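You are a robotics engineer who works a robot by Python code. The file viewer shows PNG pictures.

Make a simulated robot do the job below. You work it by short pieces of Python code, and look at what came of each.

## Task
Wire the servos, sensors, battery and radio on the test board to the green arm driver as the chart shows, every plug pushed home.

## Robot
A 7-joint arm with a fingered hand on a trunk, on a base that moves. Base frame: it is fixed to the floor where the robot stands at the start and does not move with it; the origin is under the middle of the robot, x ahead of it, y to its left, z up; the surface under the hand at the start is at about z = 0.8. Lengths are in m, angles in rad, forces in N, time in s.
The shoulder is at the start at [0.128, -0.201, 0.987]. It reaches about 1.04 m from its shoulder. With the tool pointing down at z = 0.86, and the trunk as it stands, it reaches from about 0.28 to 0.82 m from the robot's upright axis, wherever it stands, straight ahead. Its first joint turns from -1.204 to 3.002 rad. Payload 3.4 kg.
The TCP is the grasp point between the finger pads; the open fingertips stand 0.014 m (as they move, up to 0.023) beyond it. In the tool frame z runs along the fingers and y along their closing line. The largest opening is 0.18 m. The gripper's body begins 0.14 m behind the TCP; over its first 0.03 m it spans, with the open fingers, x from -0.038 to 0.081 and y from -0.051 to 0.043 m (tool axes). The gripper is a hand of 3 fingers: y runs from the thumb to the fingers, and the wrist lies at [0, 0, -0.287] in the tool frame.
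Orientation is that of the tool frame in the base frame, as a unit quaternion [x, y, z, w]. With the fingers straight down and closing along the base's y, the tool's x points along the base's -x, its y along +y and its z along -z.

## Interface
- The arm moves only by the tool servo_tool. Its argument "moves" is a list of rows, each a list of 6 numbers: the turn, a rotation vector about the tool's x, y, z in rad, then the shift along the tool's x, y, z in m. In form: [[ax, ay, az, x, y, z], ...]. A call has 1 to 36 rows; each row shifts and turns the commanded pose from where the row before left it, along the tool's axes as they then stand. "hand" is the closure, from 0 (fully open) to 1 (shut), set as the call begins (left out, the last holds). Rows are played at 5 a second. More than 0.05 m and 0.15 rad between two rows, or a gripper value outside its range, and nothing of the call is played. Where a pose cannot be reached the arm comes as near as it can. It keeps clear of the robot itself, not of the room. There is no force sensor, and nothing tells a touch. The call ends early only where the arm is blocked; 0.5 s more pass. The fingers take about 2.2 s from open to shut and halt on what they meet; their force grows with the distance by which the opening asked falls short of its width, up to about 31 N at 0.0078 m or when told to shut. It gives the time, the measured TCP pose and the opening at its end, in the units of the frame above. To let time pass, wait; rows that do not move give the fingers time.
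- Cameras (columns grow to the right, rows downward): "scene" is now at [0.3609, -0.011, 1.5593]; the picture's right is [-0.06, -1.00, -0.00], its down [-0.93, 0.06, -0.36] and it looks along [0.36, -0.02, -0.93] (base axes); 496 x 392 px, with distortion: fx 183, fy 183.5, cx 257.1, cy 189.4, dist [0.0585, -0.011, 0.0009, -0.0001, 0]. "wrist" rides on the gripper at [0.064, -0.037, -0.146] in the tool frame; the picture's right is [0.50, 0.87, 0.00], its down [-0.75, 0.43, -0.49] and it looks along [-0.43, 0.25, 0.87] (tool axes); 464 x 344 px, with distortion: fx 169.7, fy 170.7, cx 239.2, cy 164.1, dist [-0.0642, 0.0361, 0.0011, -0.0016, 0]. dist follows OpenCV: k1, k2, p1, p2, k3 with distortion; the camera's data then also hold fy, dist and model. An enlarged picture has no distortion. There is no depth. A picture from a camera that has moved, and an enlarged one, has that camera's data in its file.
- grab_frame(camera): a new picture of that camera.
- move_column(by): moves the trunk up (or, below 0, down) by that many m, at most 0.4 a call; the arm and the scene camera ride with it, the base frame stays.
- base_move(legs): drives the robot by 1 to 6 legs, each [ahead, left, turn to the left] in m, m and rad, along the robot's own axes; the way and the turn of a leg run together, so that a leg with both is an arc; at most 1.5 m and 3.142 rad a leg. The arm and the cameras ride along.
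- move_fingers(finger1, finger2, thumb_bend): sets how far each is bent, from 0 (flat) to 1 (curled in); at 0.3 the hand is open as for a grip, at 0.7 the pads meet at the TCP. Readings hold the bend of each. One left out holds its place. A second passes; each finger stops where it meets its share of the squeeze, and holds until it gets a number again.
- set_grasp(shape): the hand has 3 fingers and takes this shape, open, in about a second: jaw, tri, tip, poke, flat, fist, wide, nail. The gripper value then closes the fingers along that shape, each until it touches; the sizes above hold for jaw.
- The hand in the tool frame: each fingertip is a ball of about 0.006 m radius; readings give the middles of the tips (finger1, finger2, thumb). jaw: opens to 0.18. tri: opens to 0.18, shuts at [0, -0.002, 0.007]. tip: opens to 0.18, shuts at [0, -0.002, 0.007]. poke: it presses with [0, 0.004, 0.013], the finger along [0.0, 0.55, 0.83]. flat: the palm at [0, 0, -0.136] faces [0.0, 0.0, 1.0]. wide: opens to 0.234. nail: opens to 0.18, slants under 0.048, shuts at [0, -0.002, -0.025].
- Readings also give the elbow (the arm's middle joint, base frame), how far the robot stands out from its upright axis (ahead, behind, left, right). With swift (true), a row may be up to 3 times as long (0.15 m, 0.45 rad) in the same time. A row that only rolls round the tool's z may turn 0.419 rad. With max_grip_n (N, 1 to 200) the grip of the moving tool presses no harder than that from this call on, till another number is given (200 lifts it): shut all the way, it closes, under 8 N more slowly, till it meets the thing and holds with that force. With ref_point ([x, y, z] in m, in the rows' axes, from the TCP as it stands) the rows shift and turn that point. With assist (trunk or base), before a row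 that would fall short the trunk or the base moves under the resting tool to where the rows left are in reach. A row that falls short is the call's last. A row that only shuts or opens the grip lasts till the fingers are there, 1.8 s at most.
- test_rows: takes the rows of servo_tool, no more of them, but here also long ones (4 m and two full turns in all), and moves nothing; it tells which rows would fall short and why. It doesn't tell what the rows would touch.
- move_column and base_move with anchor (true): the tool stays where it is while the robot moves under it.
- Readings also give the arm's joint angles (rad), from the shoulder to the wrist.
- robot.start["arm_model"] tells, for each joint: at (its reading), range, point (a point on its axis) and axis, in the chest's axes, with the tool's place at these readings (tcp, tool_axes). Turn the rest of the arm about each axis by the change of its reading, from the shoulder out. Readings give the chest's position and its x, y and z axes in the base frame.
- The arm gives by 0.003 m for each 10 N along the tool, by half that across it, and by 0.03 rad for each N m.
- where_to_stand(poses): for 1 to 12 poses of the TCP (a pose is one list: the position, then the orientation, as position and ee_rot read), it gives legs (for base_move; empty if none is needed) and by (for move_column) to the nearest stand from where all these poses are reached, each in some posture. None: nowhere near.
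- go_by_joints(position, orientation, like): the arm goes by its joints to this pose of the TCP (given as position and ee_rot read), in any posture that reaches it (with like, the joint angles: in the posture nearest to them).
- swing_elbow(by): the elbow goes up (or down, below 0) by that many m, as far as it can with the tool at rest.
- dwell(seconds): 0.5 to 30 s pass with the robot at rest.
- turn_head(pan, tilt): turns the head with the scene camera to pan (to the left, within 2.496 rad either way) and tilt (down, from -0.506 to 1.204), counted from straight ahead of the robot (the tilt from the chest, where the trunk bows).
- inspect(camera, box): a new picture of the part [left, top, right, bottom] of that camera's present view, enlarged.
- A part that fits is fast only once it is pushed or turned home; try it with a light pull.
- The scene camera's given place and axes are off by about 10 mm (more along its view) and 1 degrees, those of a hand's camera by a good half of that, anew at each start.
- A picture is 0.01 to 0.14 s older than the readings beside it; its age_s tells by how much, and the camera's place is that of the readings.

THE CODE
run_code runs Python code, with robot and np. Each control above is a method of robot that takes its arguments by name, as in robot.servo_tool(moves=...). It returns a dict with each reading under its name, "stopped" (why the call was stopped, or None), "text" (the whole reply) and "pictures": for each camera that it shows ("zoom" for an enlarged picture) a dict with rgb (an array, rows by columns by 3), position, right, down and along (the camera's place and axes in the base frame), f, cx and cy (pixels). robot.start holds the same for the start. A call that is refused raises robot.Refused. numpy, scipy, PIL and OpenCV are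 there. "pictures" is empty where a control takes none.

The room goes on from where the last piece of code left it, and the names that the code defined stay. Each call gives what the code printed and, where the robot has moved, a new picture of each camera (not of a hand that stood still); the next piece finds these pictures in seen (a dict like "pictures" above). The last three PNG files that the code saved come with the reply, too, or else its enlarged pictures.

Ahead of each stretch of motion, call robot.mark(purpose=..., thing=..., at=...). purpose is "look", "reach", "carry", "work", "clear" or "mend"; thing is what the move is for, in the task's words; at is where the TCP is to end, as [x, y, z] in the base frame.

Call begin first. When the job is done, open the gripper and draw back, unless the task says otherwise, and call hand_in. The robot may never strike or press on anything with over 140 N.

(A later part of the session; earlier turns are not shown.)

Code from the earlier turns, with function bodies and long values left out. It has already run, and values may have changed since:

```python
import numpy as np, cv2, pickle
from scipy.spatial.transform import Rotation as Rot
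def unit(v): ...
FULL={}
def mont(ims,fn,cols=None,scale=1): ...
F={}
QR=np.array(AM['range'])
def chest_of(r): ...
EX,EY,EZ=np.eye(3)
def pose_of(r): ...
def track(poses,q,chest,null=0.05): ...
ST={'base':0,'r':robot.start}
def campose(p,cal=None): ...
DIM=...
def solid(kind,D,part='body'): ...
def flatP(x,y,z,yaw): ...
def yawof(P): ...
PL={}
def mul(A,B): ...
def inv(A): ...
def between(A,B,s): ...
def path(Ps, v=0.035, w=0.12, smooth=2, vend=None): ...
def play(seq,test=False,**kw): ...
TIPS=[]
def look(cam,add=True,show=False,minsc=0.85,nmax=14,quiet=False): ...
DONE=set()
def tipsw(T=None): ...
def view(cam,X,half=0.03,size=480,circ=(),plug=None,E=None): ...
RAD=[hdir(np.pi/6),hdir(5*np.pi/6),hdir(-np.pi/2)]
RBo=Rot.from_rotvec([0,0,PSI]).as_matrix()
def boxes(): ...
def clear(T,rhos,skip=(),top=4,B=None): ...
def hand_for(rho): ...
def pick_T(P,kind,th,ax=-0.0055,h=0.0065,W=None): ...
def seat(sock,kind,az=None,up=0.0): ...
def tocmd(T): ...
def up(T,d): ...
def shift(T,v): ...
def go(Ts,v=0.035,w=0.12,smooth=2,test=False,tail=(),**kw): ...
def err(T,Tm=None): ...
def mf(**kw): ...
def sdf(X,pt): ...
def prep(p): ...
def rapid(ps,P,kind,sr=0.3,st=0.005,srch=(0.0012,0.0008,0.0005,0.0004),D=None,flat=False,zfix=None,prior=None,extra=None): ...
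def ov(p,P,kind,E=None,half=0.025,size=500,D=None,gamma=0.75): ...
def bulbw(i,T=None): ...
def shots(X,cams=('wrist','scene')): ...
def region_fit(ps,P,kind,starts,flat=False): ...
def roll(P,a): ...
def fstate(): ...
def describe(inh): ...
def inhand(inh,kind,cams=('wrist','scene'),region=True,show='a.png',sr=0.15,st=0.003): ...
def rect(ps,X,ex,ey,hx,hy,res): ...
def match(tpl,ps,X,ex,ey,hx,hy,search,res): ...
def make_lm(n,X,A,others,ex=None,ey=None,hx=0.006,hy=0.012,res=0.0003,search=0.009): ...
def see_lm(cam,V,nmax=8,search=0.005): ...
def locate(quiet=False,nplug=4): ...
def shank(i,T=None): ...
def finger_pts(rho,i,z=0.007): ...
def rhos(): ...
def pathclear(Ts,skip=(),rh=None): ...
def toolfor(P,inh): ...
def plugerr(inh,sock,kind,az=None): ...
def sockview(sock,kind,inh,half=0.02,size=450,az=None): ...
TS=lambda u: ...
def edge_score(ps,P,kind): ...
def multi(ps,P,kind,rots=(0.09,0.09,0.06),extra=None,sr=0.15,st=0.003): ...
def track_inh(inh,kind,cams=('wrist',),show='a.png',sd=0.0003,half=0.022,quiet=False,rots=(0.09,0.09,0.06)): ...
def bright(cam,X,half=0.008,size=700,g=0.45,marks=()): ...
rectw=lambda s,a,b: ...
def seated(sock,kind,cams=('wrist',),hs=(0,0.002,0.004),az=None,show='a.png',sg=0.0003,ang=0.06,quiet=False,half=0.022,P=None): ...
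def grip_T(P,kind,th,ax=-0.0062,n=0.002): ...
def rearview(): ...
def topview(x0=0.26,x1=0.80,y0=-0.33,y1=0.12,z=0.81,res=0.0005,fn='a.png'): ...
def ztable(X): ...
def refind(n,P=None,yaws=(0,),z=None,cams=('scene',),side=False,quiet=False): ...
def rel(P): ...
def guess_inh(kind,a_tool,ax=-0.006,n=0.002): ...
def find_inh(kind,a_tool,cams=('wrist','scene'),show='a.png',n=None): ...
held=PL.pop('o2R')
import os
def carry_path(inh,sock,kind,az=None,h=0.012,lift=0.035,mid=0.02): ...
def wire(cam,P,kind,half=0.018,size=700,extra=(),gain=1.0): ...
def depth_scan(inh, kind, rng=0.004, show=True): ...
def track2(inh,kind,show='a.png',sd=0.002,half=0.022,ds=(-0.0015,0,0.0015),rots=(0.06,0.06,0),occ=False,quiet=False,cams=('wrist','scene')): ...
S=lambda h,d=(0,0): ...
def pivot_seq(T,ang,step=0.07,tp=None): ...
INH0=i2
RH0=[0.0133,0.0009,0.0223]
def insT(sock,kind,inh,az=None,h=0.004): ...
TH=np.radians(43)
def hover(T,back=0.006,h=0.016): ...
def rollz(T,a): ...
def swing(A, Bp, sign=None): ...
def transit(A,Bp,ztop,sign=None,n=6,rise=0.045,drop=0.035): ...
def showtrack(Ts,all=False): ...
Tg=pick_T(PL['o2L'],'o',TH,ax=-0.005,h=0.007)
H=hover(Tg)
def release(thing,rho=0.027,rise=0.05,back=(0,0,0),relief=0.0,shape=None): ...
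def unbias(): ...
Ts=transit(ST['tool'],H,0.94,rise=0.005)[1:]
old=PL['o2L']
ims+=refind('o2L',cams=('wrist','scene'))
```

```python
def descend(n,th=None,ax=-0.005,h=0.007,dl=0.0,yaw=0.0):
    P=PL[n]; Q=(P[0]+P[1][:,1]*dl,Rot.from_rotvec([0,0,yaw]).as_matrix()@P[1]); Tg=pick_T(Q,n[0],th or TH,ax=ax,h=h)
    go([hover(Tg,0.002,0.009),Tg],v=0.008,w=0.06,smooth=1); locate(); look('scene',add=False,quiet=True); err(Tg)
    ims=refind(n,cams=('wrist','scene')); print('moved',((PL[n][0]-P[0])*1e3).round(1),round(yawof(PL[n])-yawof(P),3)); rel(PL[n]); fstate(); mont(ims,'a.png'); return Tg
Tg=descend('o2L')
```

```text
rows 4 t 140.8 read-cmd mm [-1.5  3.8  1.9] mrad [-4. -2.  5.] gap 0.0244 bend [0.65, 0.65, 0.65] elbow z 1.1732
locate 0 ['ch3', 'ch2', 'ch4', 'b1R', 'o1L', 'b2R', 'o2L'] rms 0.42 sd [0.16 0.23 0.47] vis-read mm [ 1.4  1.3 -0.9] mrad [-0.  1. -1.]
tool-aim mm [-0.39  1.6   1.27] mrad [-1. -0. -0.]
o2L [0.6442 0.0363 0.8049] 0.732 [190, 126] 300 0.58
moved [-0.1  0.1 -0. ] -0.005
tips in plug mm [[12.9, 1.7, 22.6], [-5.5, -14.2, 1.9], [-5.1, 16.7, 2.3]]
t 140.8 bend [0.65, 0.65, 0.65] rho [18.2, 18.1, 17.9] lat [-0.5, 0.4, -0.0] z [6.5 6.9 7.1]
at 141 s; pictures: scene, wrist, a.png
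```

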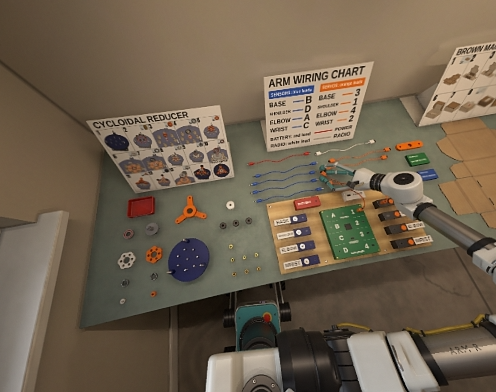

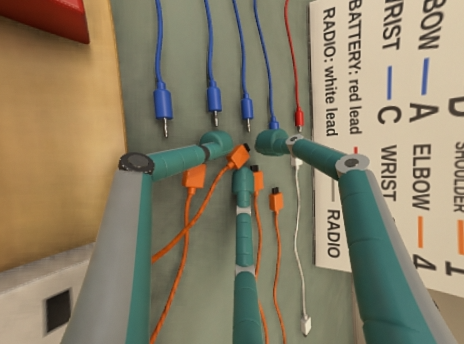

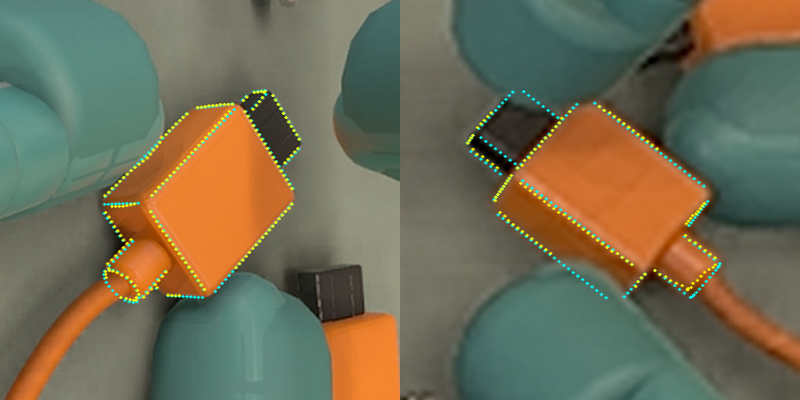

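```python
def pinch(n,f1=0.678,f2=0.70,tb=0.662,nom=None):
    mf(finger1=f1,finger2=f2,thumb_bend=tb); locate(); look('scene',add=False,quiet=True); k=n[0]; P=PL.pop(n); ST['was']=P
    tp=tipsw(); print('pinch dist',round(np.linalg.norm(tp[1]-tp[2])*1e3,1),'tips h',((tp[:,2]-ztable(P[0]))*1e3).round(1))
    i=find_inh(k,ST['tool'][1].T@P[1][:,0],cams=('wrist',),show=None); i=track2(i,k,sd=0.003,ds=(-0.003,-0.0015,0,0.0015,0.003)); describe(i)
    Q=mul(ST['tool'],i); print('lowest mm',round(((solid(k,DIM[k])@Q[1].T+Q[0])[:,2].min()-ztable(P[0]))*1e3,1)); return i
inh=pinch('o2L')
```

```text
t 142.2 bend [0.67, 0.68, 0.63] rho [13.0, 9.4, 18.9] lat [0.1, 4.5, -0.2] z [7.1 6.8 5.8]
locate 0 ['ch3', 'ch2', 'ch4', 'b1R', 'o1L', 'b2R', 'b3R'] rms 0.42 sd [0.16 0.24 0.48] vis-read mm [ 1.6  0.7 -2.1] mrad [-1. -2. -2.]
pinch dist 22.2 tips h [22.5  6.9  6.8]
inh [141] scores [90, 90, 90] sd [6.82 6.19 4.32 0.31 0.05 0.38]
theta 41.4 z in plug [ 0.75 -0.   -0.66] tips in plug mm [[10.1, -5.0, 17.7], [-4.3, -11.1, 1.8], [-5.9, 11.1, 1.4]]
inh [141, 93] scores [(167, np.float64(-0.0)), (166, np.float64(-0.0)), (166, np.float64(-0.0)), (166, np.float64(0.0)), (166, np.float64(-0.0)), (166, np.float64(-0.0))] moved mm [-0. -0.  0.] deg [-0.4 -0.1  0.3]
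theta 41.4 z in plug [ 0.75  0.   -0.66] tips in plug mm [[10.2, -5.2, 17.7], [-4.3, -11.0, 1.7], [-5.8, 11.1, 1.5]]
lowest mm -0.1
at 142 s; pictures: scene, wrist, a.png
```

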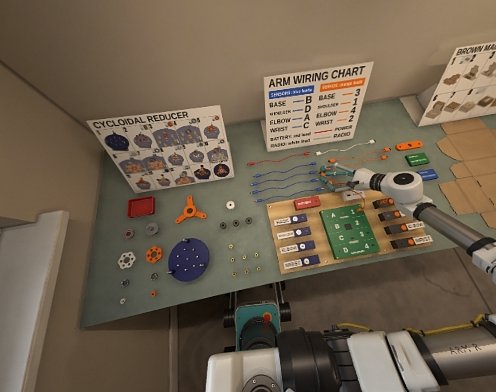

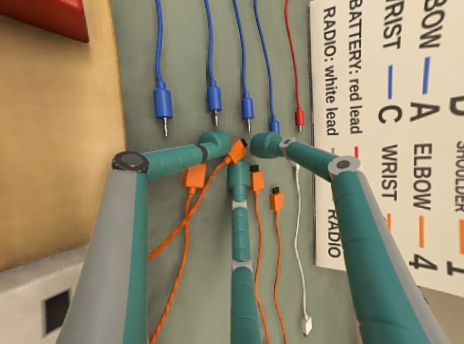

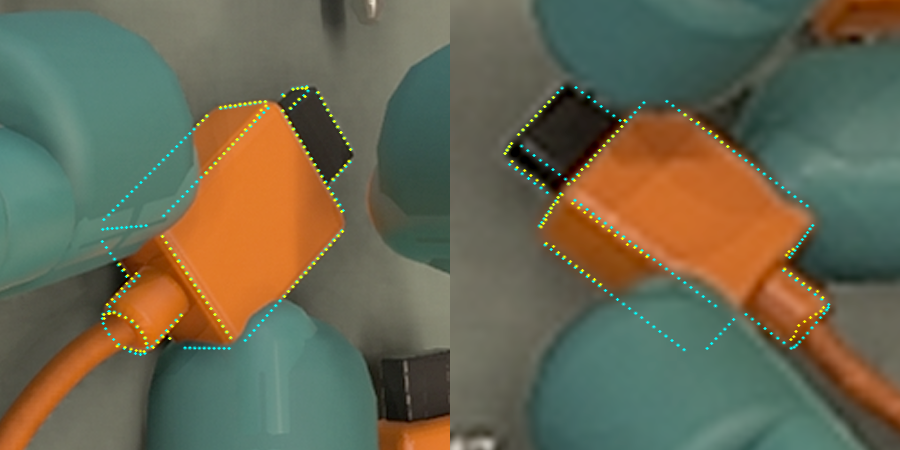

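```python
mf(finger1=0.70); locate(); look('scene',add=False,quiet=True); tp=tipsw(); print('pinch dist',round(np.linalg.norm(tp[1]-tp[2])*1e3,1))
inh=track2(inh,'o',sd=0.001); describe(inh)
print(clear(insT('svS','o',inh,h=0.003),rhos(),top=4))
```

```text
t 143.6 bend [0.69, 0.71, 0.66] rho [8.4, 4.2, 15.9] lat [-1.4, -0.8, 0.1] z [8.1 6.1 6.8]
locate 1 ['ch3', 'ch2', 'b1R', 'o1L', 'b2R', 'b3R'] rms 0.38 sd [0.14 0.37 0.15] vis-read mm [ 0.6  1.4 -1.1] mrad [ 1.  2. -1.]
pinch dist 19.0
inh [8, 22] scores [(21, np.float64(-3.4)), (12, np.float64(-2.4)), (12, np.float64(-1.3)), (11, np.float64(0.1)), (10, np.float64(-0.7)), (10, np.float64(0.0))] moved mm [-0.7 -0.2  4. ] deg [-1.9  4.6 22.6]
theta 41.8 z in plug [ 0.75 -0.28 -0.61] tips in plug mm [[5.8, -6.7, 10.0], [-3.1, -8.6, 3.2], [0.7, 9.5, -1.6]]
[(2.6, 'servoS', 'f1.0'), (3.7, 'servoE', 'f1.49'), (6.4, 'svlabS', 'th.47'), (22.0, 'svlabE', 'f1.50')]
at 144 s; pictures: scene, wrist, a.png
```

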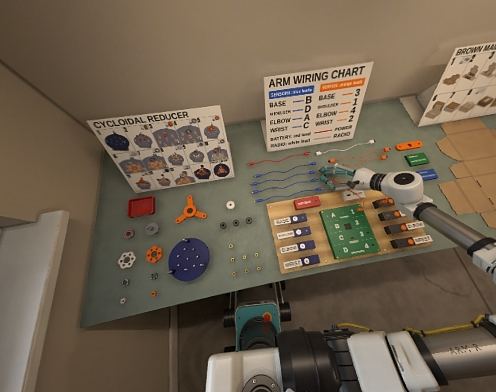

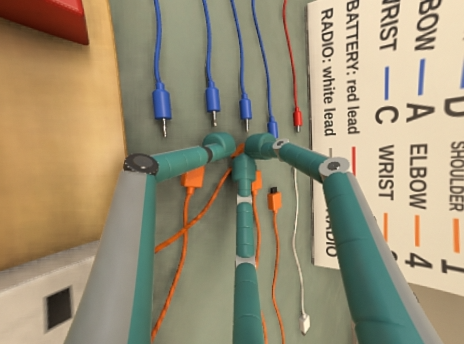

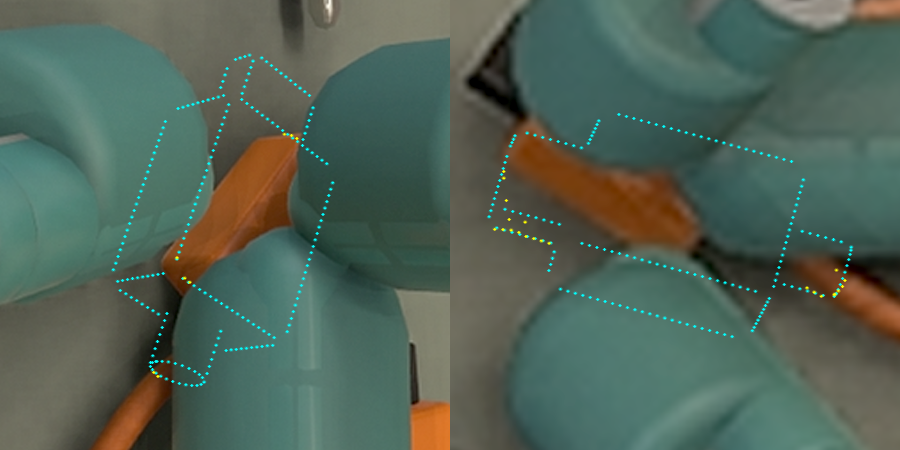

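```python
robot.mark(purpose='mend',thing='orange lead plug (pinch slipped)',at=[float(x) for x in Tg[0]])
C=ST['cmd']; play([C,C],hand=hand_for(0.018)); fstate(); locate(); look('scene',add=False,quiet=True)
ims=refind('o2L',ST['was'],yaws=(0,0.15,-0.15),cams=('wrist','scene')); rel(PL['o2L']); mont(ims,'a.png')
```

```text
rows 2 t 144.7 read-cmd mm [-2.2  4.   2.9] mrad [-6. -4.  1.] gap 0.028 bend [0.65, 0.61, 0.65] elbow z 1.1714
t 144.7 bend [0.65, 0.61, 0.65] rho [18.4, 25.7, 17.8] lat [-0.5, -2.5, -0.0] z [7.3 6.9 7. ]
locate 1 ['ch3', 'ch2', 'ch4', 'b1R', 'o1L', 'b2R', 'b3R'] rms 0.55 sd [0.11 0.19 0.15] vis-read mm [ 1.7  0.8 -2.8] mrad [-4.  5. -2.]
o2L [0.6527 0.0431 0.8048] 0.673 [158, 126] 251 0.65
tips in plug mm [[2.3, 2.5, 21.3], [-16.5, -22.6, 0.2], [-17.5, 16.3, 1.6]]
at 145 s; pictures: scene, wrist, a.png
```

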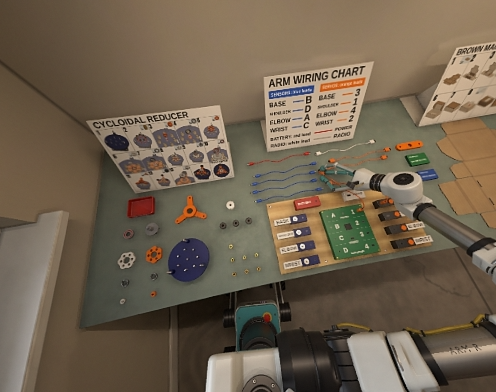

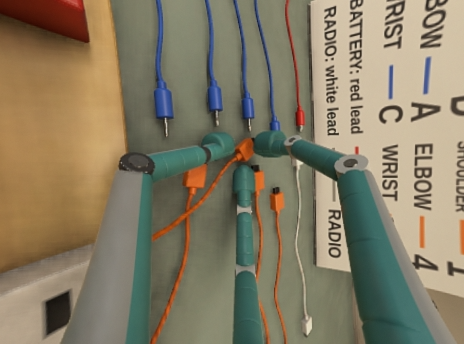

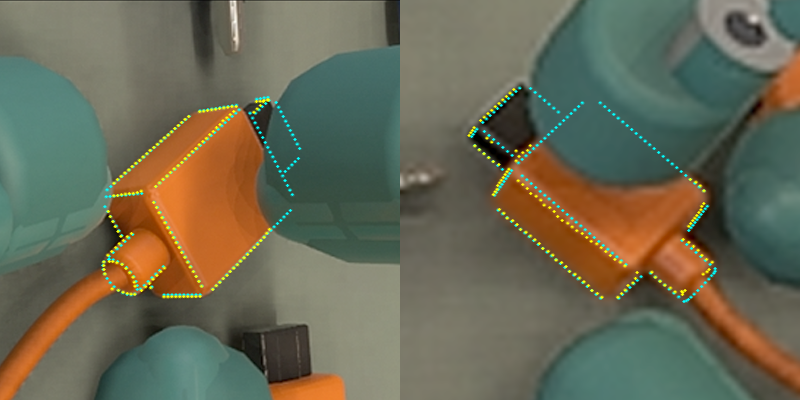

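```python
ims=refind('o3L',cams=('wrist','scene'))+refind('b3R',cams=('wrist','scene')); mont(ims,'a.png')
T=pick_T(PL['o2L'],'o',TH,ax=-0.005,h=0.007); print(clear(T,[0.018]*3,skip=('o2L','table'),top=3),clear(T,RH0,skip=('o2L','table'),top=2)); print(clear(ST['tool'],rhos(),top=3))
for b,t,g,sh in TIPS[-14:]: t=np.array(t); print(b,[round(float(t[i]@RAD[i])*1e3,1) for i in range(3)],[round(float(t[i]@np.cross(EZ,RAD[i]))*1e3,1) for i in range(3)],(t[:,2]*1e3).round(1))
```

```text
o3L [0.6684 0.0107 0.8048] 1.716 [85, 9] 83 0.51
b3R [0.6544 0.0852 0.8048] -1.484 [130, 161] 214 0.87
[(-4.2, 'o3L', 'f2.47'), (12.9, 'o1L', 'th.13'), (15.5, 'b2R', 'th.47')] [(3.4, 'o3L', 'f2.48'), (13.1, 'o1L', 'th.14')]
[(-2.3, 'table', 'f2.47'), (2.1, 'o3L', 'f2.0'), (4.9, 'o1L', 'th.50')]
[0.67, 0.68, 0.68] [11.3, 11.1, 12.0] [0.9, 0.4, 0.3] [7.5 6.6 8.1]
[0.65, 0.64, 0.65] [18.2, 18.2, 19.2] [0.3, 0.7, 0.1] [8.5 6.7 8.1]
[0.65, 0.64, 0.65] [18.2, 18.2, 19.2] [0.3, 0.7, 0.1] [8.5 6.7 8.1]
[0.67, 0.72, 0.64] [13.3, 1.0, 22.3] [-0.9, -1.8, -0.3] [8.3 4.5 8. ]
[0.67, 0.72, 0.64] [13.3, 0.9, 22.3] [-0.9, -0.8, -0.3] [8.3 4.6 8. ]
[0.67, 0.72, 0.64] [13.3, 0.9, 22.3] [-0.9, -0.8, -0.3] [8.3 4.6 8. ]
[0.67, 0.72, 0.64] [13.3, 0.9, 22.3] [-0.9, -0.8, -0.3] [8.3 4.6 8. ]
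[0.67, 0.72, 0.63] [12.7, -0.4, 23.1] [-0.4, 0.0, -0.2] [8.4 4.5 7.2]
[0.67, 0.72, 0.63] [12.7, -0.4, 23.1] [-0.4, 0.0, -0.2] [8.4 4.5 7.2]
[0.67, 0.72, 0.63] [12.7, -0.4, 23.1] [-0.4, 0.0, -0.2] [8.4 4.5 7.2]
[0.61, 0.61, 0.61] [27.3, 27.2, 28.7] [-0.2, 1.1, -0.0] [8.5 6.7 7.1]
[0.65, 0.65, 0.65] [18.2, 18.1, 18.9] [-0.5, 0.4, 0.4] [6.5 6.9 7.3]
[0.65, 0.65, 0.65] [18.2, 18.1, 17.9] [-0.5, 0.4, -0.0] [6.5 6.9 7.1]
[0.65, 0.61, 0.65] [18.4, 25.7, 17.8] [-0.5, -2.5, -0.0] [7.3 6.9 7. ]
at 145 s; pictures: a.png
```

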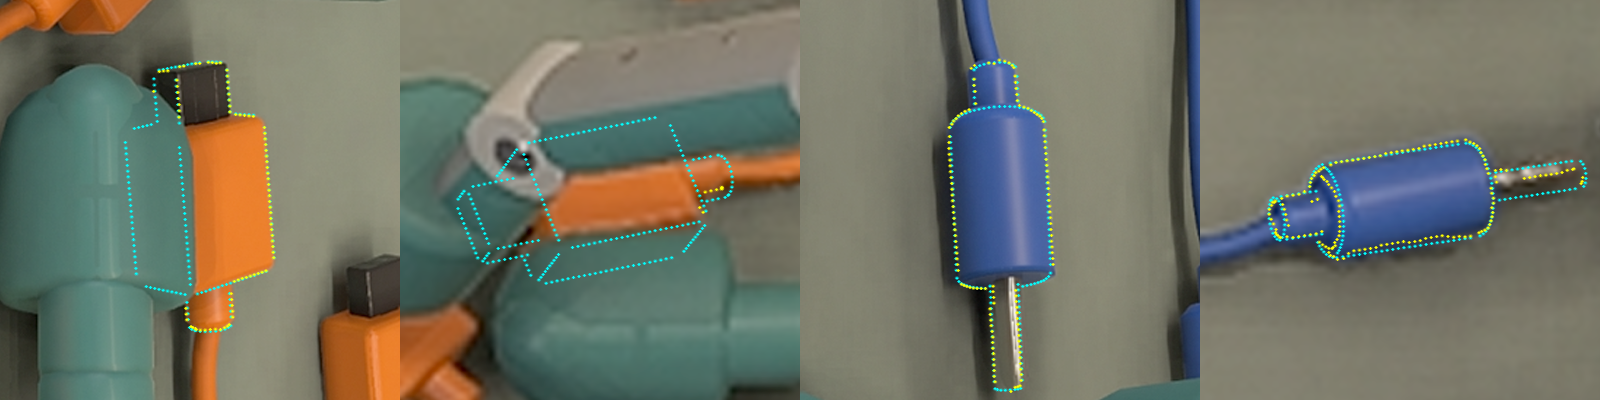

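```python
for b,t,g,sh in TIPS:
    if max(b)>0.705 or min(b)<0.5: t=np.array(t); print(sh,b,[round(float(t[i]@RAD[i])*1e3,1) for i in range(3)],[round(float(t[i]@np.cross(EZ,RAD[i]))*1e3,1) for i in range(3)],(t[:,2]*1e3).round(1))
print({k:v for k,v in robot.start.items() if k not in('pictures','text','arm_model')}); print(robot.start['arm_model'].keys())
```

```text
jaw [0.46, 0.46, 0.46] [60.3, 61.0, 60.9] [-0.2, -0.2, -0.1] [6.4 6.9 7.3]
jaw [0.77, 0.72, 0.7] [-16.1, -2.5, 3.0] [2.6, -7.7, 0.1] [-0.2  5.1  7.1]
fingers [0.65, 0.63, 0.74] [18.7, 20.0, 1.0] [0.2, -6.0, 0.5] [ 8.3 12.3  4.7]
jaw [0.72, 0.67, 0.66] [-0.5, 13.0, 10.5] [0.2, -4.5, -0.3] [2.4 6.2 4.4]
jaw [0.72, 0.68, 0.66] [2.2, 13.1, 12.3] [-0.7, -3.4, -0.2] [2.4 5.7 6. ]
jaw [0.72, 0.67, 0.66] [1.7, 13.2, 14.2] [2.2, 0.5, 0.7] [2.2 4.9 6.3]
jaw [0.72, 0.68, 0.65] [0.8, 13.2, 14.2] [1.0, 0.5, 0.7] [1.8 4.9 6.3]
jaw [0.72, 0.68, 0.65] [1.9, 12.0, 14.2] [-0.2, -0.9, 0.7] [2.4 4.7 6.3]
jaw [0.72, 0.68, 0.65] [1.9, 10.5, 14.2] [-1.3, -1.9, 0.7] [3.3 5.3 6.3]
jaw [0.85, 0.8, 0.81] [-41.1, -26.2, -8.2] [1.3, -8.2, 0.3] [-15.2  -9.8  -1.6]
jaw [0.79, 0.76, 0.73] [-24.4, -12.7, -2.6] [0.6, -7.7, -0.7] [-4.6  0.   3.5]
jaw [0.72, 0.67, 0.66] [0.4, 13.2, 10.9] [-0.5, -2.8, 0.4] [2.7 6.  4.9]
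jaw [0.73, 0.67, 0.66] [-1.6, 13.6, 12.3] [-0.2, -0.9, 0.2] [1.6 6.1 6. ]
jaw [0.73, 0.67, 0.66] [-1.6, 13.6, 11.7] [-0.2, -0.9, 0.5] [1.6 6.1 4.9]
jaw [0.73, 0.67, 0.66] [-2.6, 13.2, 11.7] [0.1, 0.7, 0.5] [0.8 5.3 4.9]
jaw [0.73, 0.67, 0.66] [-0.8, 13.2, 11.7] [0.1, 0.7, 0.5] [1.2 5.3 4.9]
jaw [0.71, 0.67, 0.66] [2.0, 14.1, 13.1] [0.2, -1.4, 0.4] [2.2 6.9 6.8]
jaw [0.76, 0.71, 0.74] [-13.5, 2.9, 2.8] [3.0, -7.7, -0.0] [-2.9  4.1  4.5]
fingers [0.67, 0.72, 0.64] [13.3, 1.0, 22.3] [-0.9, -1.8, -0.3] [8.3 4.5 8. ]
fingers [0.67, 0.72, 0.64] [13.3, 0.9, 22.3] [-0.9, -0.8, -0.3] [8.3 4.6 8. ]
fingers [0.67, 0.72, 0.64] [13.3, 0.9, 22.3] [-0.9, -0.8, -0.3] [8.3 4.6 8. ]
fingers [0.67, 0.72, 0.64] [13.3, 0.9, 22.3] [-0.9, -0.8, -0.3] [8.3 4.6 8. ]
fingers [0.67, 0.72, 0.63] [12.7, -0.4, 23.1] [-0.4, 0.0, -0.2] [8.4 4.5 7.2]
fingers [0.67, 0.72, 0.63] [12.7, -0.4, 23.1] [-0.4, 0.0, -0.2] [8.4 4.5 7.2]
fingers [0.67, 0.72, 0.63] [12.7, -0.4, 23.1] [-0.4, 0.0, -0.2] [8.4 4.5 7.2]
{'stopped': None, 'clock': 0.0, 'position': [0.3711, -0.2467, 1.057], 'ee_rot': [0.0, 1.0, 0.001, 0.0], 'finger_gap': 0.1801, 'shape': 'jaw', 'bend': [0.3, 0.3, 0.3], 'fingertips': [[0.0828, 0.0473, 0.0069], [-0.0835, 0.0475, 0.0078], [-0.0004, -0.0956, 0.0064]], 'joint angles': [0.614, 2.391, 0.337, 1.972, -0.586, 1.702, 2.086], 'elbow': [0.0884, -0.4528, 1.2717], 'trunk travel left (down, up)': [-0.1, 0.442], 'robot x, y, heading': [0.0017, 0.0017, 0.001], 'stands out': [0.464, 0.256, 0.238, 0.547], 'chest position': [0.1117, -0.0042, 0.9929], 'chest axes': [[0.9301, 0.0017, -0.3673], [0.0, 1.0, 0.0046], [0.3673, -0.0043, 0.9301]], 'head pan, tilt': [-0.063, 1.201]}
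dict_keys(['at', 'range', 'point', 'axis', 'slides', 'tcp', 'tool_axes'])
at 145 s; pictures: none, as the robot has not moved
```

```python
n='o2L'; P=PL[n]; Tg=pick_T(P,'o',TH,ax=-0.0045,h=0.007)
go([up(ST['tool'],0.003),up(between(ST['tool'],Tg,0.8),0.002),Tg],v=0.006,w=0.05,smooth=1); locate(); look('scene',add=False,quiet=True); err(Tg)
ims=refind(n,cams=('wrist','scene')); print('moved',((PL[n][0]-P[0])*1e3).round(1),round(yawof(PL[n])-yawof(P),3)); rel(PL[n]); fstate(); mont(ims,'a.png')
```

```text
rows 5 t 146.6 read-cmd mm [-1.5  2.1  1.7] mrad [-0.  2.  3.] gap 0.0251 bend [0.65, 0.65, 0.65] elbow z 1.1726
locate 0 ['ch3', 'ch2', 'ch4', 'b1R', 'o1L', 'b2R', 'o2L'] rms 0.55 sd [0.16 0.22 0.48] vis-read mm [ 0.5  1.9 -1.1] mrad [-1. -1.  2.]
tool-aim mm [-0.57 -0.72  0.52] mrad [ 9. -1.  5.]
o2L [0.6524 0.0434 0.8049] 0.655 [177, 118] 278 0.59
moved [-0.3  0.3  0.1] -0.018
tips in plug mm [[12.3, 0.0, 21.6], [-5.5, -17.4, 1.0], [-6.2, 13.9, 1.7]]
t 146.6 bend [0.65, 0.65, 0.65] rho [18.4, 18.9, 16.9] lat [-0.5, -0.7, -0.2] z [7.3 7.3 7.1]
at 147 s; pictures: scene, wrist, a.png
```

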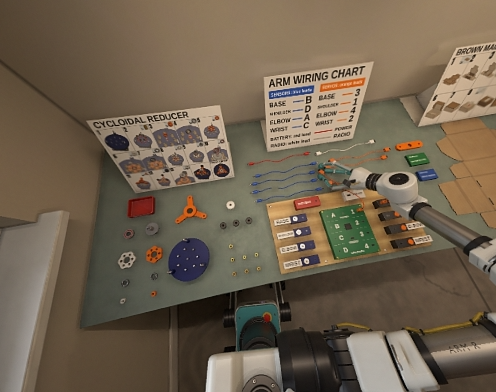

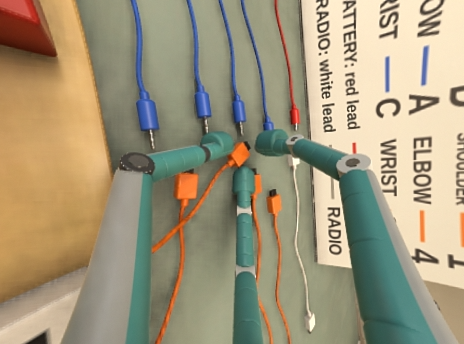

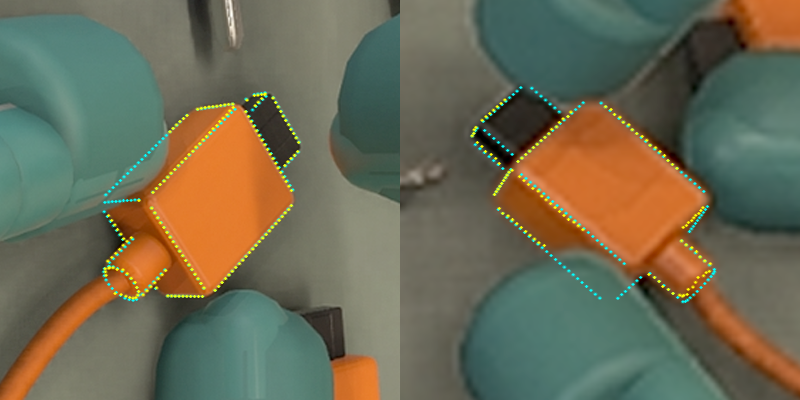

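```python
P=PL[n]; C=ST['cmd']; play([shift(C,P[1]@np.array([0.002,0.0015,0])+[0,0,0.0004])]); locate(quiet=True); rel(P)
inh=pinch('o2L',f1=0.68)
```

```text
rows 1 t 147.4 read-cmd mm [-0.7  2.8  1.7] mrad [ 1. -1.  4.] gap 0.0248 bend [0.65, 0.65, 0.65] elbow z 1.1739
tips in plug mm [[14.9, 0.9, 21.7], [-2.8, -16.4, 1.1], [-3.8, 16.1, 1.6]]
t 148.8 bend [0.68, 0.69, 0.62] rho [10.6, 9.0, 18.2] lat [0.1, -1.4, 0.1] z [7.9 8.5 3.7]
locate 0 ['ch3', 'ch2', 'b1R', 'o1L', 'b2R'] rms 0.42 sd [0.22 0.43 0.54] vis-read mm [ 2.1  1.6 -2.3] mrad [ 1. -0. -2.]
pinch dist 25.4 tips h [18.8  8.1  7.3]
inh [145] scores [96, 96, 95] sd [6.12 7.36 3.9  0.24 0.03 0.3 ]
theta 43.3 z in plug [ 0.73 -0.2  -0.65] tips in plug mm [[5.3, -8.3, 14.2], [-5.3, -12.1, 2.6], [-3.7, 13.3, 3.9]]
inh [148, 89] scores [(165, np.float64(-1.2)), (164, np.float64(-1.2)), (164, np.float64(-1.2)), (164, np.float64(-1.2)), (164, np.float64(-1.2)), (164, np.float64(-1.2))] moved mm [-0.5  0.5  0.9] deg [-0.2  0.4 -0.2]
theta 42.8 z in plug [ 0.73 -0.2  -0.65] tips in plug mm [[5.8, -8.8, 13.3], [-4.8, -12.6, 1.6], [-3.2, 12.8, 3.0]]
lowest mm -0.9
at 149 s; pictures: scene, wrist, a.png
```

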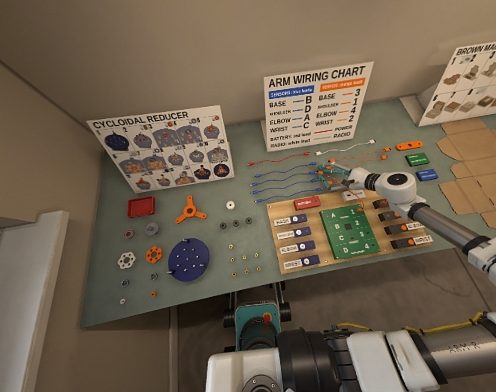

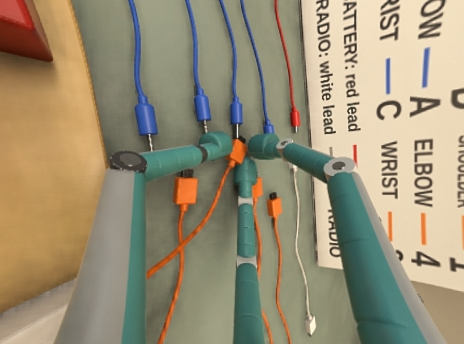

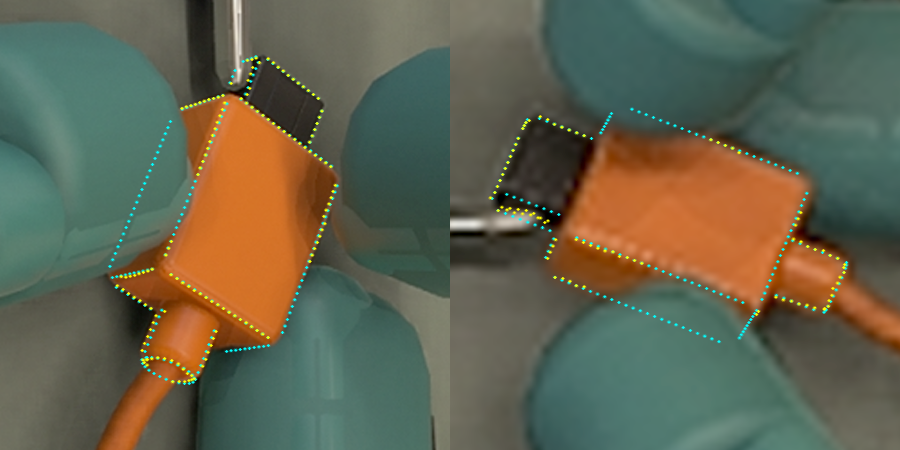

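```python
robot.mark(purpose='carry',thing='orange lead plug to the SHOULDER servo socket',at=[float(x) for x in insT('svS','o',inh)[0]])
T=ST['tool']; go([up(T,0.006),shift(T,[-0.006,-0.006,0.028])],v=0.008); fstate(); locate(); look('scene',add=False,quiet=True)
tp=tipsw(); print('pinch dist',round(np.linalg.norm(tp[1]-tp[2])*1e3,1))
inh=find_inh('o',inh[1][:,0])
```

```text
rows 6 t 150.4 read-cmd mm [-0.8  4.4  1. ] mrad [ 0. -1.  5.] gap 0.0101 bend [0.68, 0.68, 0.66] elbow z 1.1988
t 150.4 bend [0.68, 0.68, 0.66] rho [10.6, 9.0, 18.1] lat [0.1, -1.4, 1.1] z [7.9 8.5 7.4]
locate 0 ['ch3', 'ch2', 'ch4', 'b1R', 'o1L', 'b2R'] rms 0.31 sd [0.24 0.27 0.6 ] vis-read mm [ 0.2  1.  -2.2] mrad [-1. -1. -1.]
pinch dist 25.2
inh [120, 109] scores [170, 170, 167] sd [7.57 7.73 3.24 0.07 0.02 0.09]
theta 40.7 z in plug [ 0.76  0.01 -0.65] tips in plug mm [[5.7, -8.1, 13.6], [-4.1, -12.0, 1.2], [-3.4, 13.0, 4.1]]
at 150 s; pictures: scene, wrist, a.png
```

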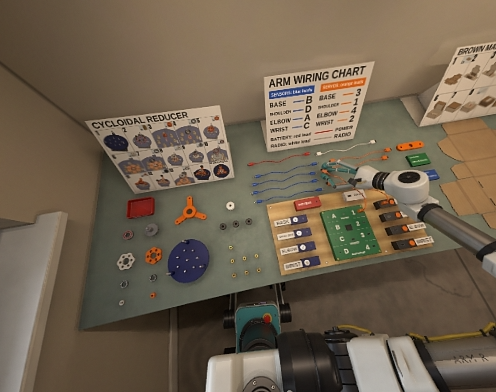

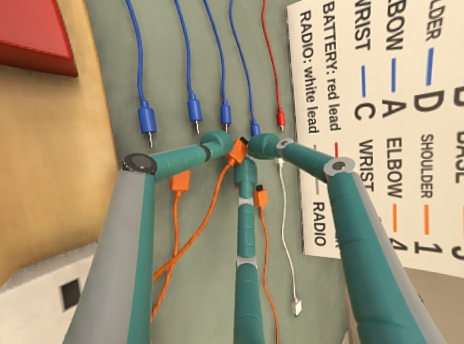

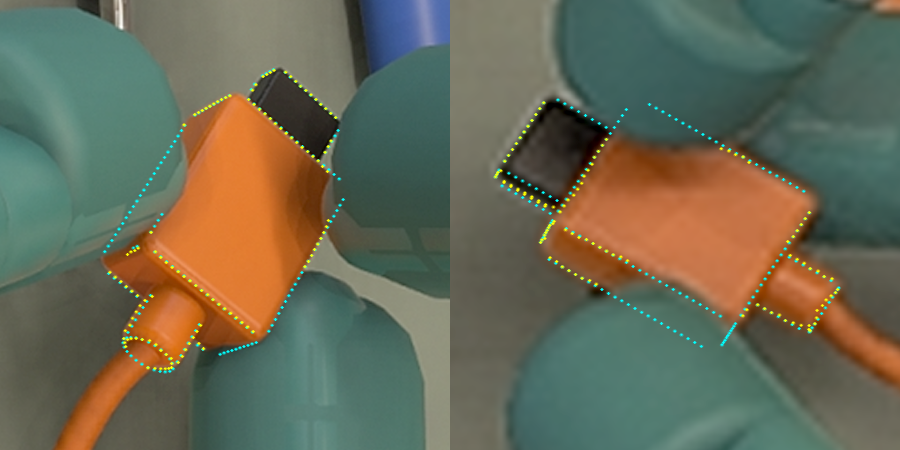

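```python
def plugpath(Ts,inh,kind):
    seq=path([ST['tool']]+list(Ts),0.02,0.15); B=boxes(); V=np.r_[solid(kind,DIM[kind]),solid(kind,DIM[kind],'tip')]; best=(9,)
    for i,T in enumerate(seq):
        P=mul(T,inh); X=V@P[1].T+P[0]
        for n,(c,R,h) in B.items():
            q=np.abs((X-c)@R)-h; d=(np.linalg.norm(np.maximum(q,0),axis=1)+np.minimum(q.max(1),0)).min()
            if d<best[0]: best=(round(float(d),4),n,i,len(seq))
    return best
Hs=insT('svS','o',inh,h=0.007+0.007); Ts=transit(ST['tool'],Hs,0.96,rise=0.04,drop=0.04); print(swing(ST['tool'],Hs)[1:])
showtrack(Ts,True); print(go(Ts,v=0.035,w=0.13,test=True)); print(pathclear(Ts),plugpath(Ts,inh,'o')); print(clear(insT('svS','o',inh,h=0.004),rhos(),top=4))
for T in Ts: P=mul(T,inh); print(P[0],P[1][:,0].round(2),np.linalg.norm(P[0]-F['d1']-[0,0,0.02]).round(3))
```

```text
(np.float64(0.4215186310858754), np.float64(-2.4363651741852603))
[ 0.19  2.3  -0.32  1.9   0.24  0.48  2.59] 0.0 elbow [ 0.146 -0.116  1.226] wrist [ 0.479 -0.094  1.079]
[ 0.33  2.36 -0.41  1.92  0.17  0.52  2.38] 0.0 elbow [ 0.112 -0.104  1.248] wrist [ 0.452 -0.099  1.118]
[ 0.49  2.37 -0.5   1.93 -0.02  0.57  2.18] 0.0 elbow [ 0.068 -0.104  1.251] wrist [ 0.416 -0.11   1.146]
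[ 0.68  2.34 -0.59  1.93 -0.24  0.64  1.99] 0.0 elbow [ 0.02  -0.112  1.238] wrist [ 0.374 -0.126  1.165]
[ 0.89  2.31 -0.69  1.93 -0.47  0.72  1.79] 0.0 elbow [-0.027 -0.123  1.21 ] wrist [ 0.331 -0.143  1.174]
[ 1.11  2.27 -0.8   1.93 -0.69  0.82  1.55] 0.0 elbow [-0.068 -0.134  1.171] wrist [ 0.29  -0.158  1.171]
[ 1.33  2.25 -0.92  1.95 -0.87  0.9   1.28] 0.0 elbow [-0.1  -0.14  1.13] wrist [ 0.256 -0.168  1.158]
[ 1.5   2.25 -1.06  1.99 -1.02  0.93  1.02] 0.0 elbow [-0.122 -0.142  1.094] wrist [ 0.233 -0.172  1.131]
[ 1.55  2.24 -1.17  2.03 -1.1   0.86  0.99] 0.0 elbow [-0.124 -0.145  1.081] wrist [ 0.233 -0.169  1.091]
max ik err mm 0.0
every row is in reach
(((11.8, 'servoE', 'f1.47'), 42), 43) (0.007, 'servoS', 22, 23)
[(2.4, 'servoE', 'f1.48'), (3.1, 'servoS', 'f1.0'), (12.1, 'svlabS', 'th.0'), (25.5, 'servoW', 'f1.23')]
[0.6461 0.0434 0.8717] [ 0.63  0.77 -0.06] 0.212
[0.6247 0.0224 0.9054] [ 0.5   0.85 -0.16] 0.189
[ 0.5939 -0.0072  0.9284] [ 0.36  0.88 -0.32] 0.161
[ 0.5573 -0.0414  0.9436] [ 0.22  0.83 -0.51] 0.133
[ 0.5189 -0.0767  0.9499] [ 0.11  0.7  -0.7 ] 0.115
[ 0.4825 -0.1097  0.9465] [ 0.04  0.51 -0.86] 0.11
[ 0.4518 -0.137   0.9333] [-0.    0.27 -0.96] 0.114
[ 0.4305 -0.1554  0.9059] [-0.    0.04 -1.  ] 0.116
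[ 0.4306 -0.1553  0.8661] [-0.  0. -1.] 0.105
at 150 s; pictures: scene, wrist
```

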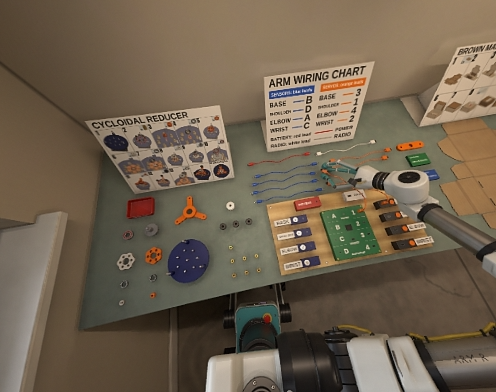

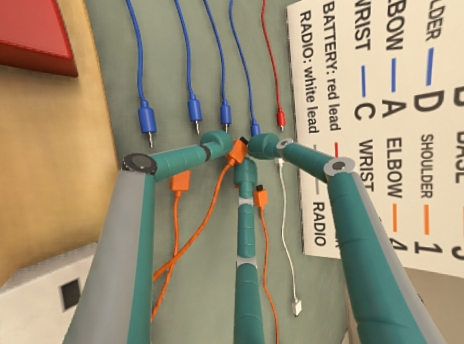

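```python
def check(sock,kind,az=None,sd=0.001,refind_=False,**kw):
    global inh
    locate(); look('scene',add=False,quiet=True); tp=tipsw(); ST['parts']=(0,1,2)
    if refind_: inh=find_inh(kind,inh[1][:,0],show=None)
    inh=track2(inh,kind,sd=sd,**kw); print('pinch',round(np.linalg.norm(tp[1]-tp[2])*1e3,1),end=' '); describe(inh); return plugerr(inh,sock,kind,az)
Hs=insT('svS','o',inh,h=0.007+0.009); Ts=transit(ST['tool'],Hs,0.96,rise=0.035,drop=0.04)
go(Ts,v=0.033,w=0.125); fstate(); check('svS','o');
```

```text
rows 23 t 155.6 read-cmd mm [-2.8  3.4  0.9] mrad [-1.  1. -1.] gap 0.0101 bend [0.68, 0.68, 0.66] elbow z 1.12
t 155.6 bend [0.68, 0.68, 0.66] rho [10.3, 9.0, 18.1] lat [0.3, -1.4, 1.1] z [8.2 8.5 7.4]
locate 12 [] rms 0.56 sd [0.06 0.05 0.1 ] vis-read mm [ 1.1  0.1 -0.7] mrad [ 2. -3.  1.]
inh [127, 20] scores [(94, np.float64(2.5)), (91, np.float64(2.2)), (91, np.float64(2.4)), (88, np.float64(0.9)), (86, np.float64(0.9)), (86, np.float64(0.9))] moved mm [ 1.3 -0.8 -2. ] deg [ 4.1 -1.9  0.8]
pinch 25.2 theta 42.5 z in plug [ 0.74 -0.05 -0.67] tips in plug mm [[4.9, -6.3, 15.5], [-5.4, -10.8, 4.2], [-4.3, 14.3, 5.3]]
svS tip off mm [ 0.21 -1.09] tip h 9.18 face h 16.18 tilt/yaw deg [-0.6  1.6 -4.1]
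at 156 s; pictures: scene, wrist, a.png
```

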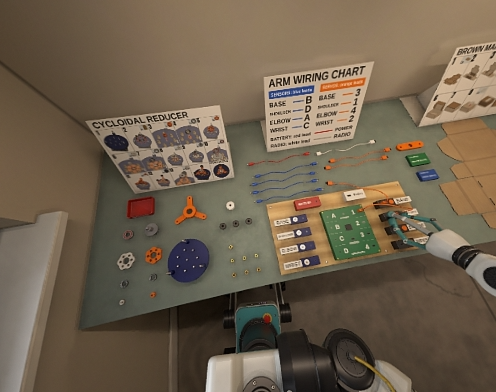

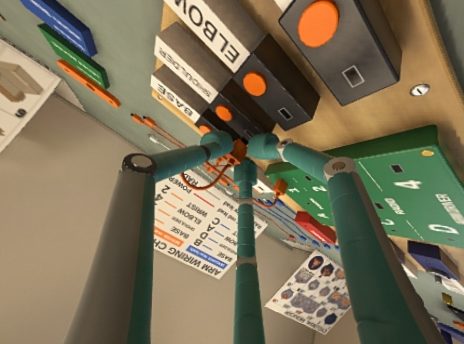

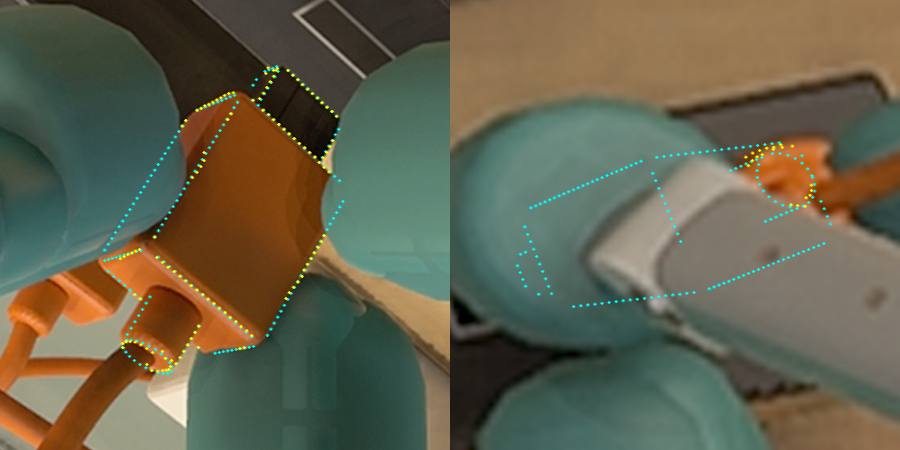

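```python
P=mul(ST['tool'],inh); v=unit(P[0]-campose(FULL['wrist'])[1]); print('views',RBo.T@v,RBo.T@unit(P[0]-campose(FULL['scene'])[1]))
V=look('scene',add=False); print({k:v.round(2) for k,v in V['dev'].items()})
Q=(P[0]-v*0.0025,P[1])
mont([wire('scene',P,'o',0.025,gain=1.2,extra=[(Q,(255,0,255))]),wire('wrist',P,'o',0.022,gain=1.6),view('scene',P[0],0.07,700)],'a.png')
```

```text
views [ 0.8359  0.2809 -0.4715] [ 0.0833 -0.6141 -0.7848]
scene 19 feat; pnp rms 0.15 d [-0.2  0.3 -0.3 -0.   0.5 -0.2]
{'snE': array([ 0.12, -0.29]), 'snW': array([ 0.14, -0.24]), 'snS': array([ 0.19, -0.23]), 'snB': array([ 0.18, -0.31]), 'dD': array([ 0.13, -0.27]), 'dC': array([ 0.13, -0.29]), 'dB': array([ 0.14, -0.32]), 'bat': array([ 0.2 , -0.33]), 'dA': array([ 0.15, -0.35]), 'dR': array([ 0.16, -0.25]), 'dP': array([ 0.16, -0.29]), 'd4': array([ 0.14, -0.26]), 'd3': array([ 0.14, -0.25]), 'd2': array([ 0.16, -0.29]), 'rad': array([ 0.14, -0.28]), 'svW': array([ 0.06, -0.25]), 'g1': array([ 0.25, -0.39]), 'g2': array([ 0.14, -0.21]), 'discE': array([ 0.07, -0.3 ])}
at 156 s; pictures: none, as the robot has not moved
```

```python
print(os.getcwd()); mont([wire('scene',P,'o',0.025,gain=1.2,extra=[(Q,(255,0,255))]),wire('wrist',P,'o',0.022,gain=1.6)],'c.png'); mont([view('scene',P[0]+[0.03,0.03,0],0.1,800)],'b.png')
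```

```text
/workdir/runs/start0
at 156 s; pictures: c.png, b.png
```

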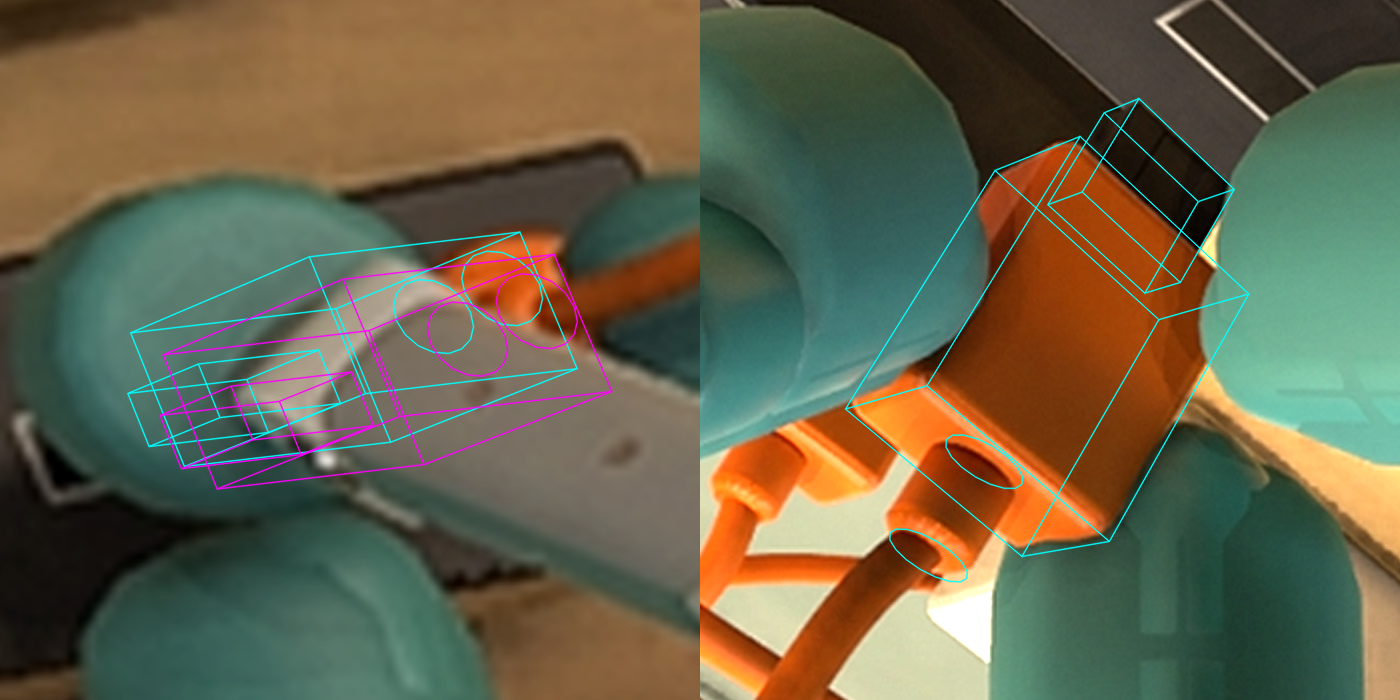

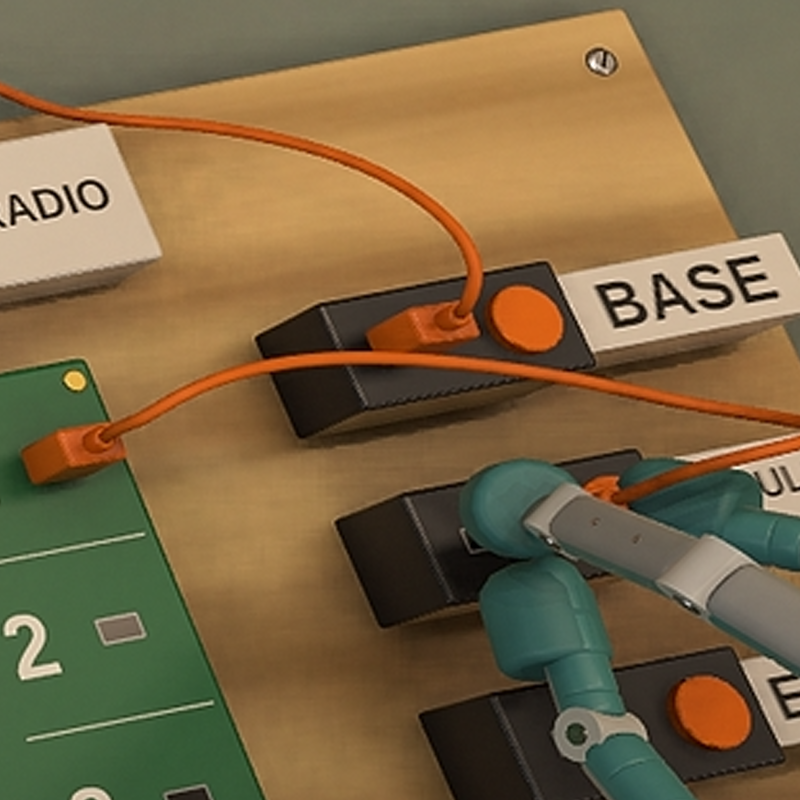

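```python
inh=mul(inv(ST['tool']),Q); inh=track2(inh,'o',sd=0.0002,cams=('wrist',),ds=(0,)); describe(inh); plugerr(inh,'svS','o');
```

```text
inh [124] scores [(77, np.float64(0.2)), (76, np.float64(0.2)), (74, np.float64(0.2)), (73, np.float64(0.2)), (71, np.float64(0.2)), (71, np.float64(0.2))] moved mm [ 0.  -0.  -0.2] deg [-2.3  1.1 -0.8]
theta 41.4 z in plug [ 0.75 -0.01 -0.66] tips in plug mm [[5.8, -7.6, 13.4], [-4.2, -11.8, 1.8], [-3.4, 13.3, 3.9]]
svS tip off mm [-1.3  -1.59] tip h 10.31 face h 17.31 tilt/yaw deg [ 0.2  0.5 -1.8]
at 156 s; pictures: a.png
```

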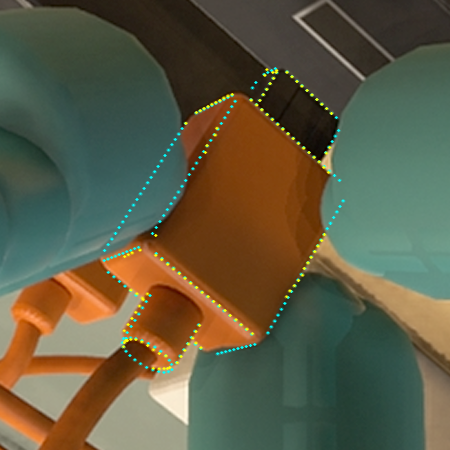

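```python
T1=insT('svS','o',inh,h=0.007+0.0013); go([T1],v=0.008,w=0.06); check('svS','o',sd=0.0002,cams=('wrist',),ds=(0,));
```

```text
rows 3 t 156.8 read-cmd mm [-1.3  2.   1. ] mrad [-5. -0.  0.] gap 0.0101 bend [0.68, 0.68, 0.66] elbow z 1.1134
locate 5 ['svlE', 'svlS', 'svlB'] rms 0.63 sd [0.08 0.08 0.1 ] vis-read mm [-0.5  1.1 -1.3] mrad [ 2. -0.  3.]
inh [108] scores [(66, np.float64(0.1)), (63, np.float64(0.2)), (60, np.float64(0.2)), (59, np.float64(0.2)), (59, np.float64(0.2)), (53, np.float64(-0.2))] moved mm [-0.  -0.  -0.2] deg [0.5 0.6 0.8]
pinch 25.2 theta 40.8 z in plug [ 0.76 -0.03 -0.65] tips in plug mm [[5.5, -7.5, 13.7], [-4.4, -11.7, 2.0], [-3.3, 13.4, 3.9]]
svS tip off mm [ 0.21 -0.66] tip h 0.89 face h 7.88 tilt/yaw deg [-1.  -0.4 -0.3]
at 157 s; pictures: scene, wrist, a.png
```

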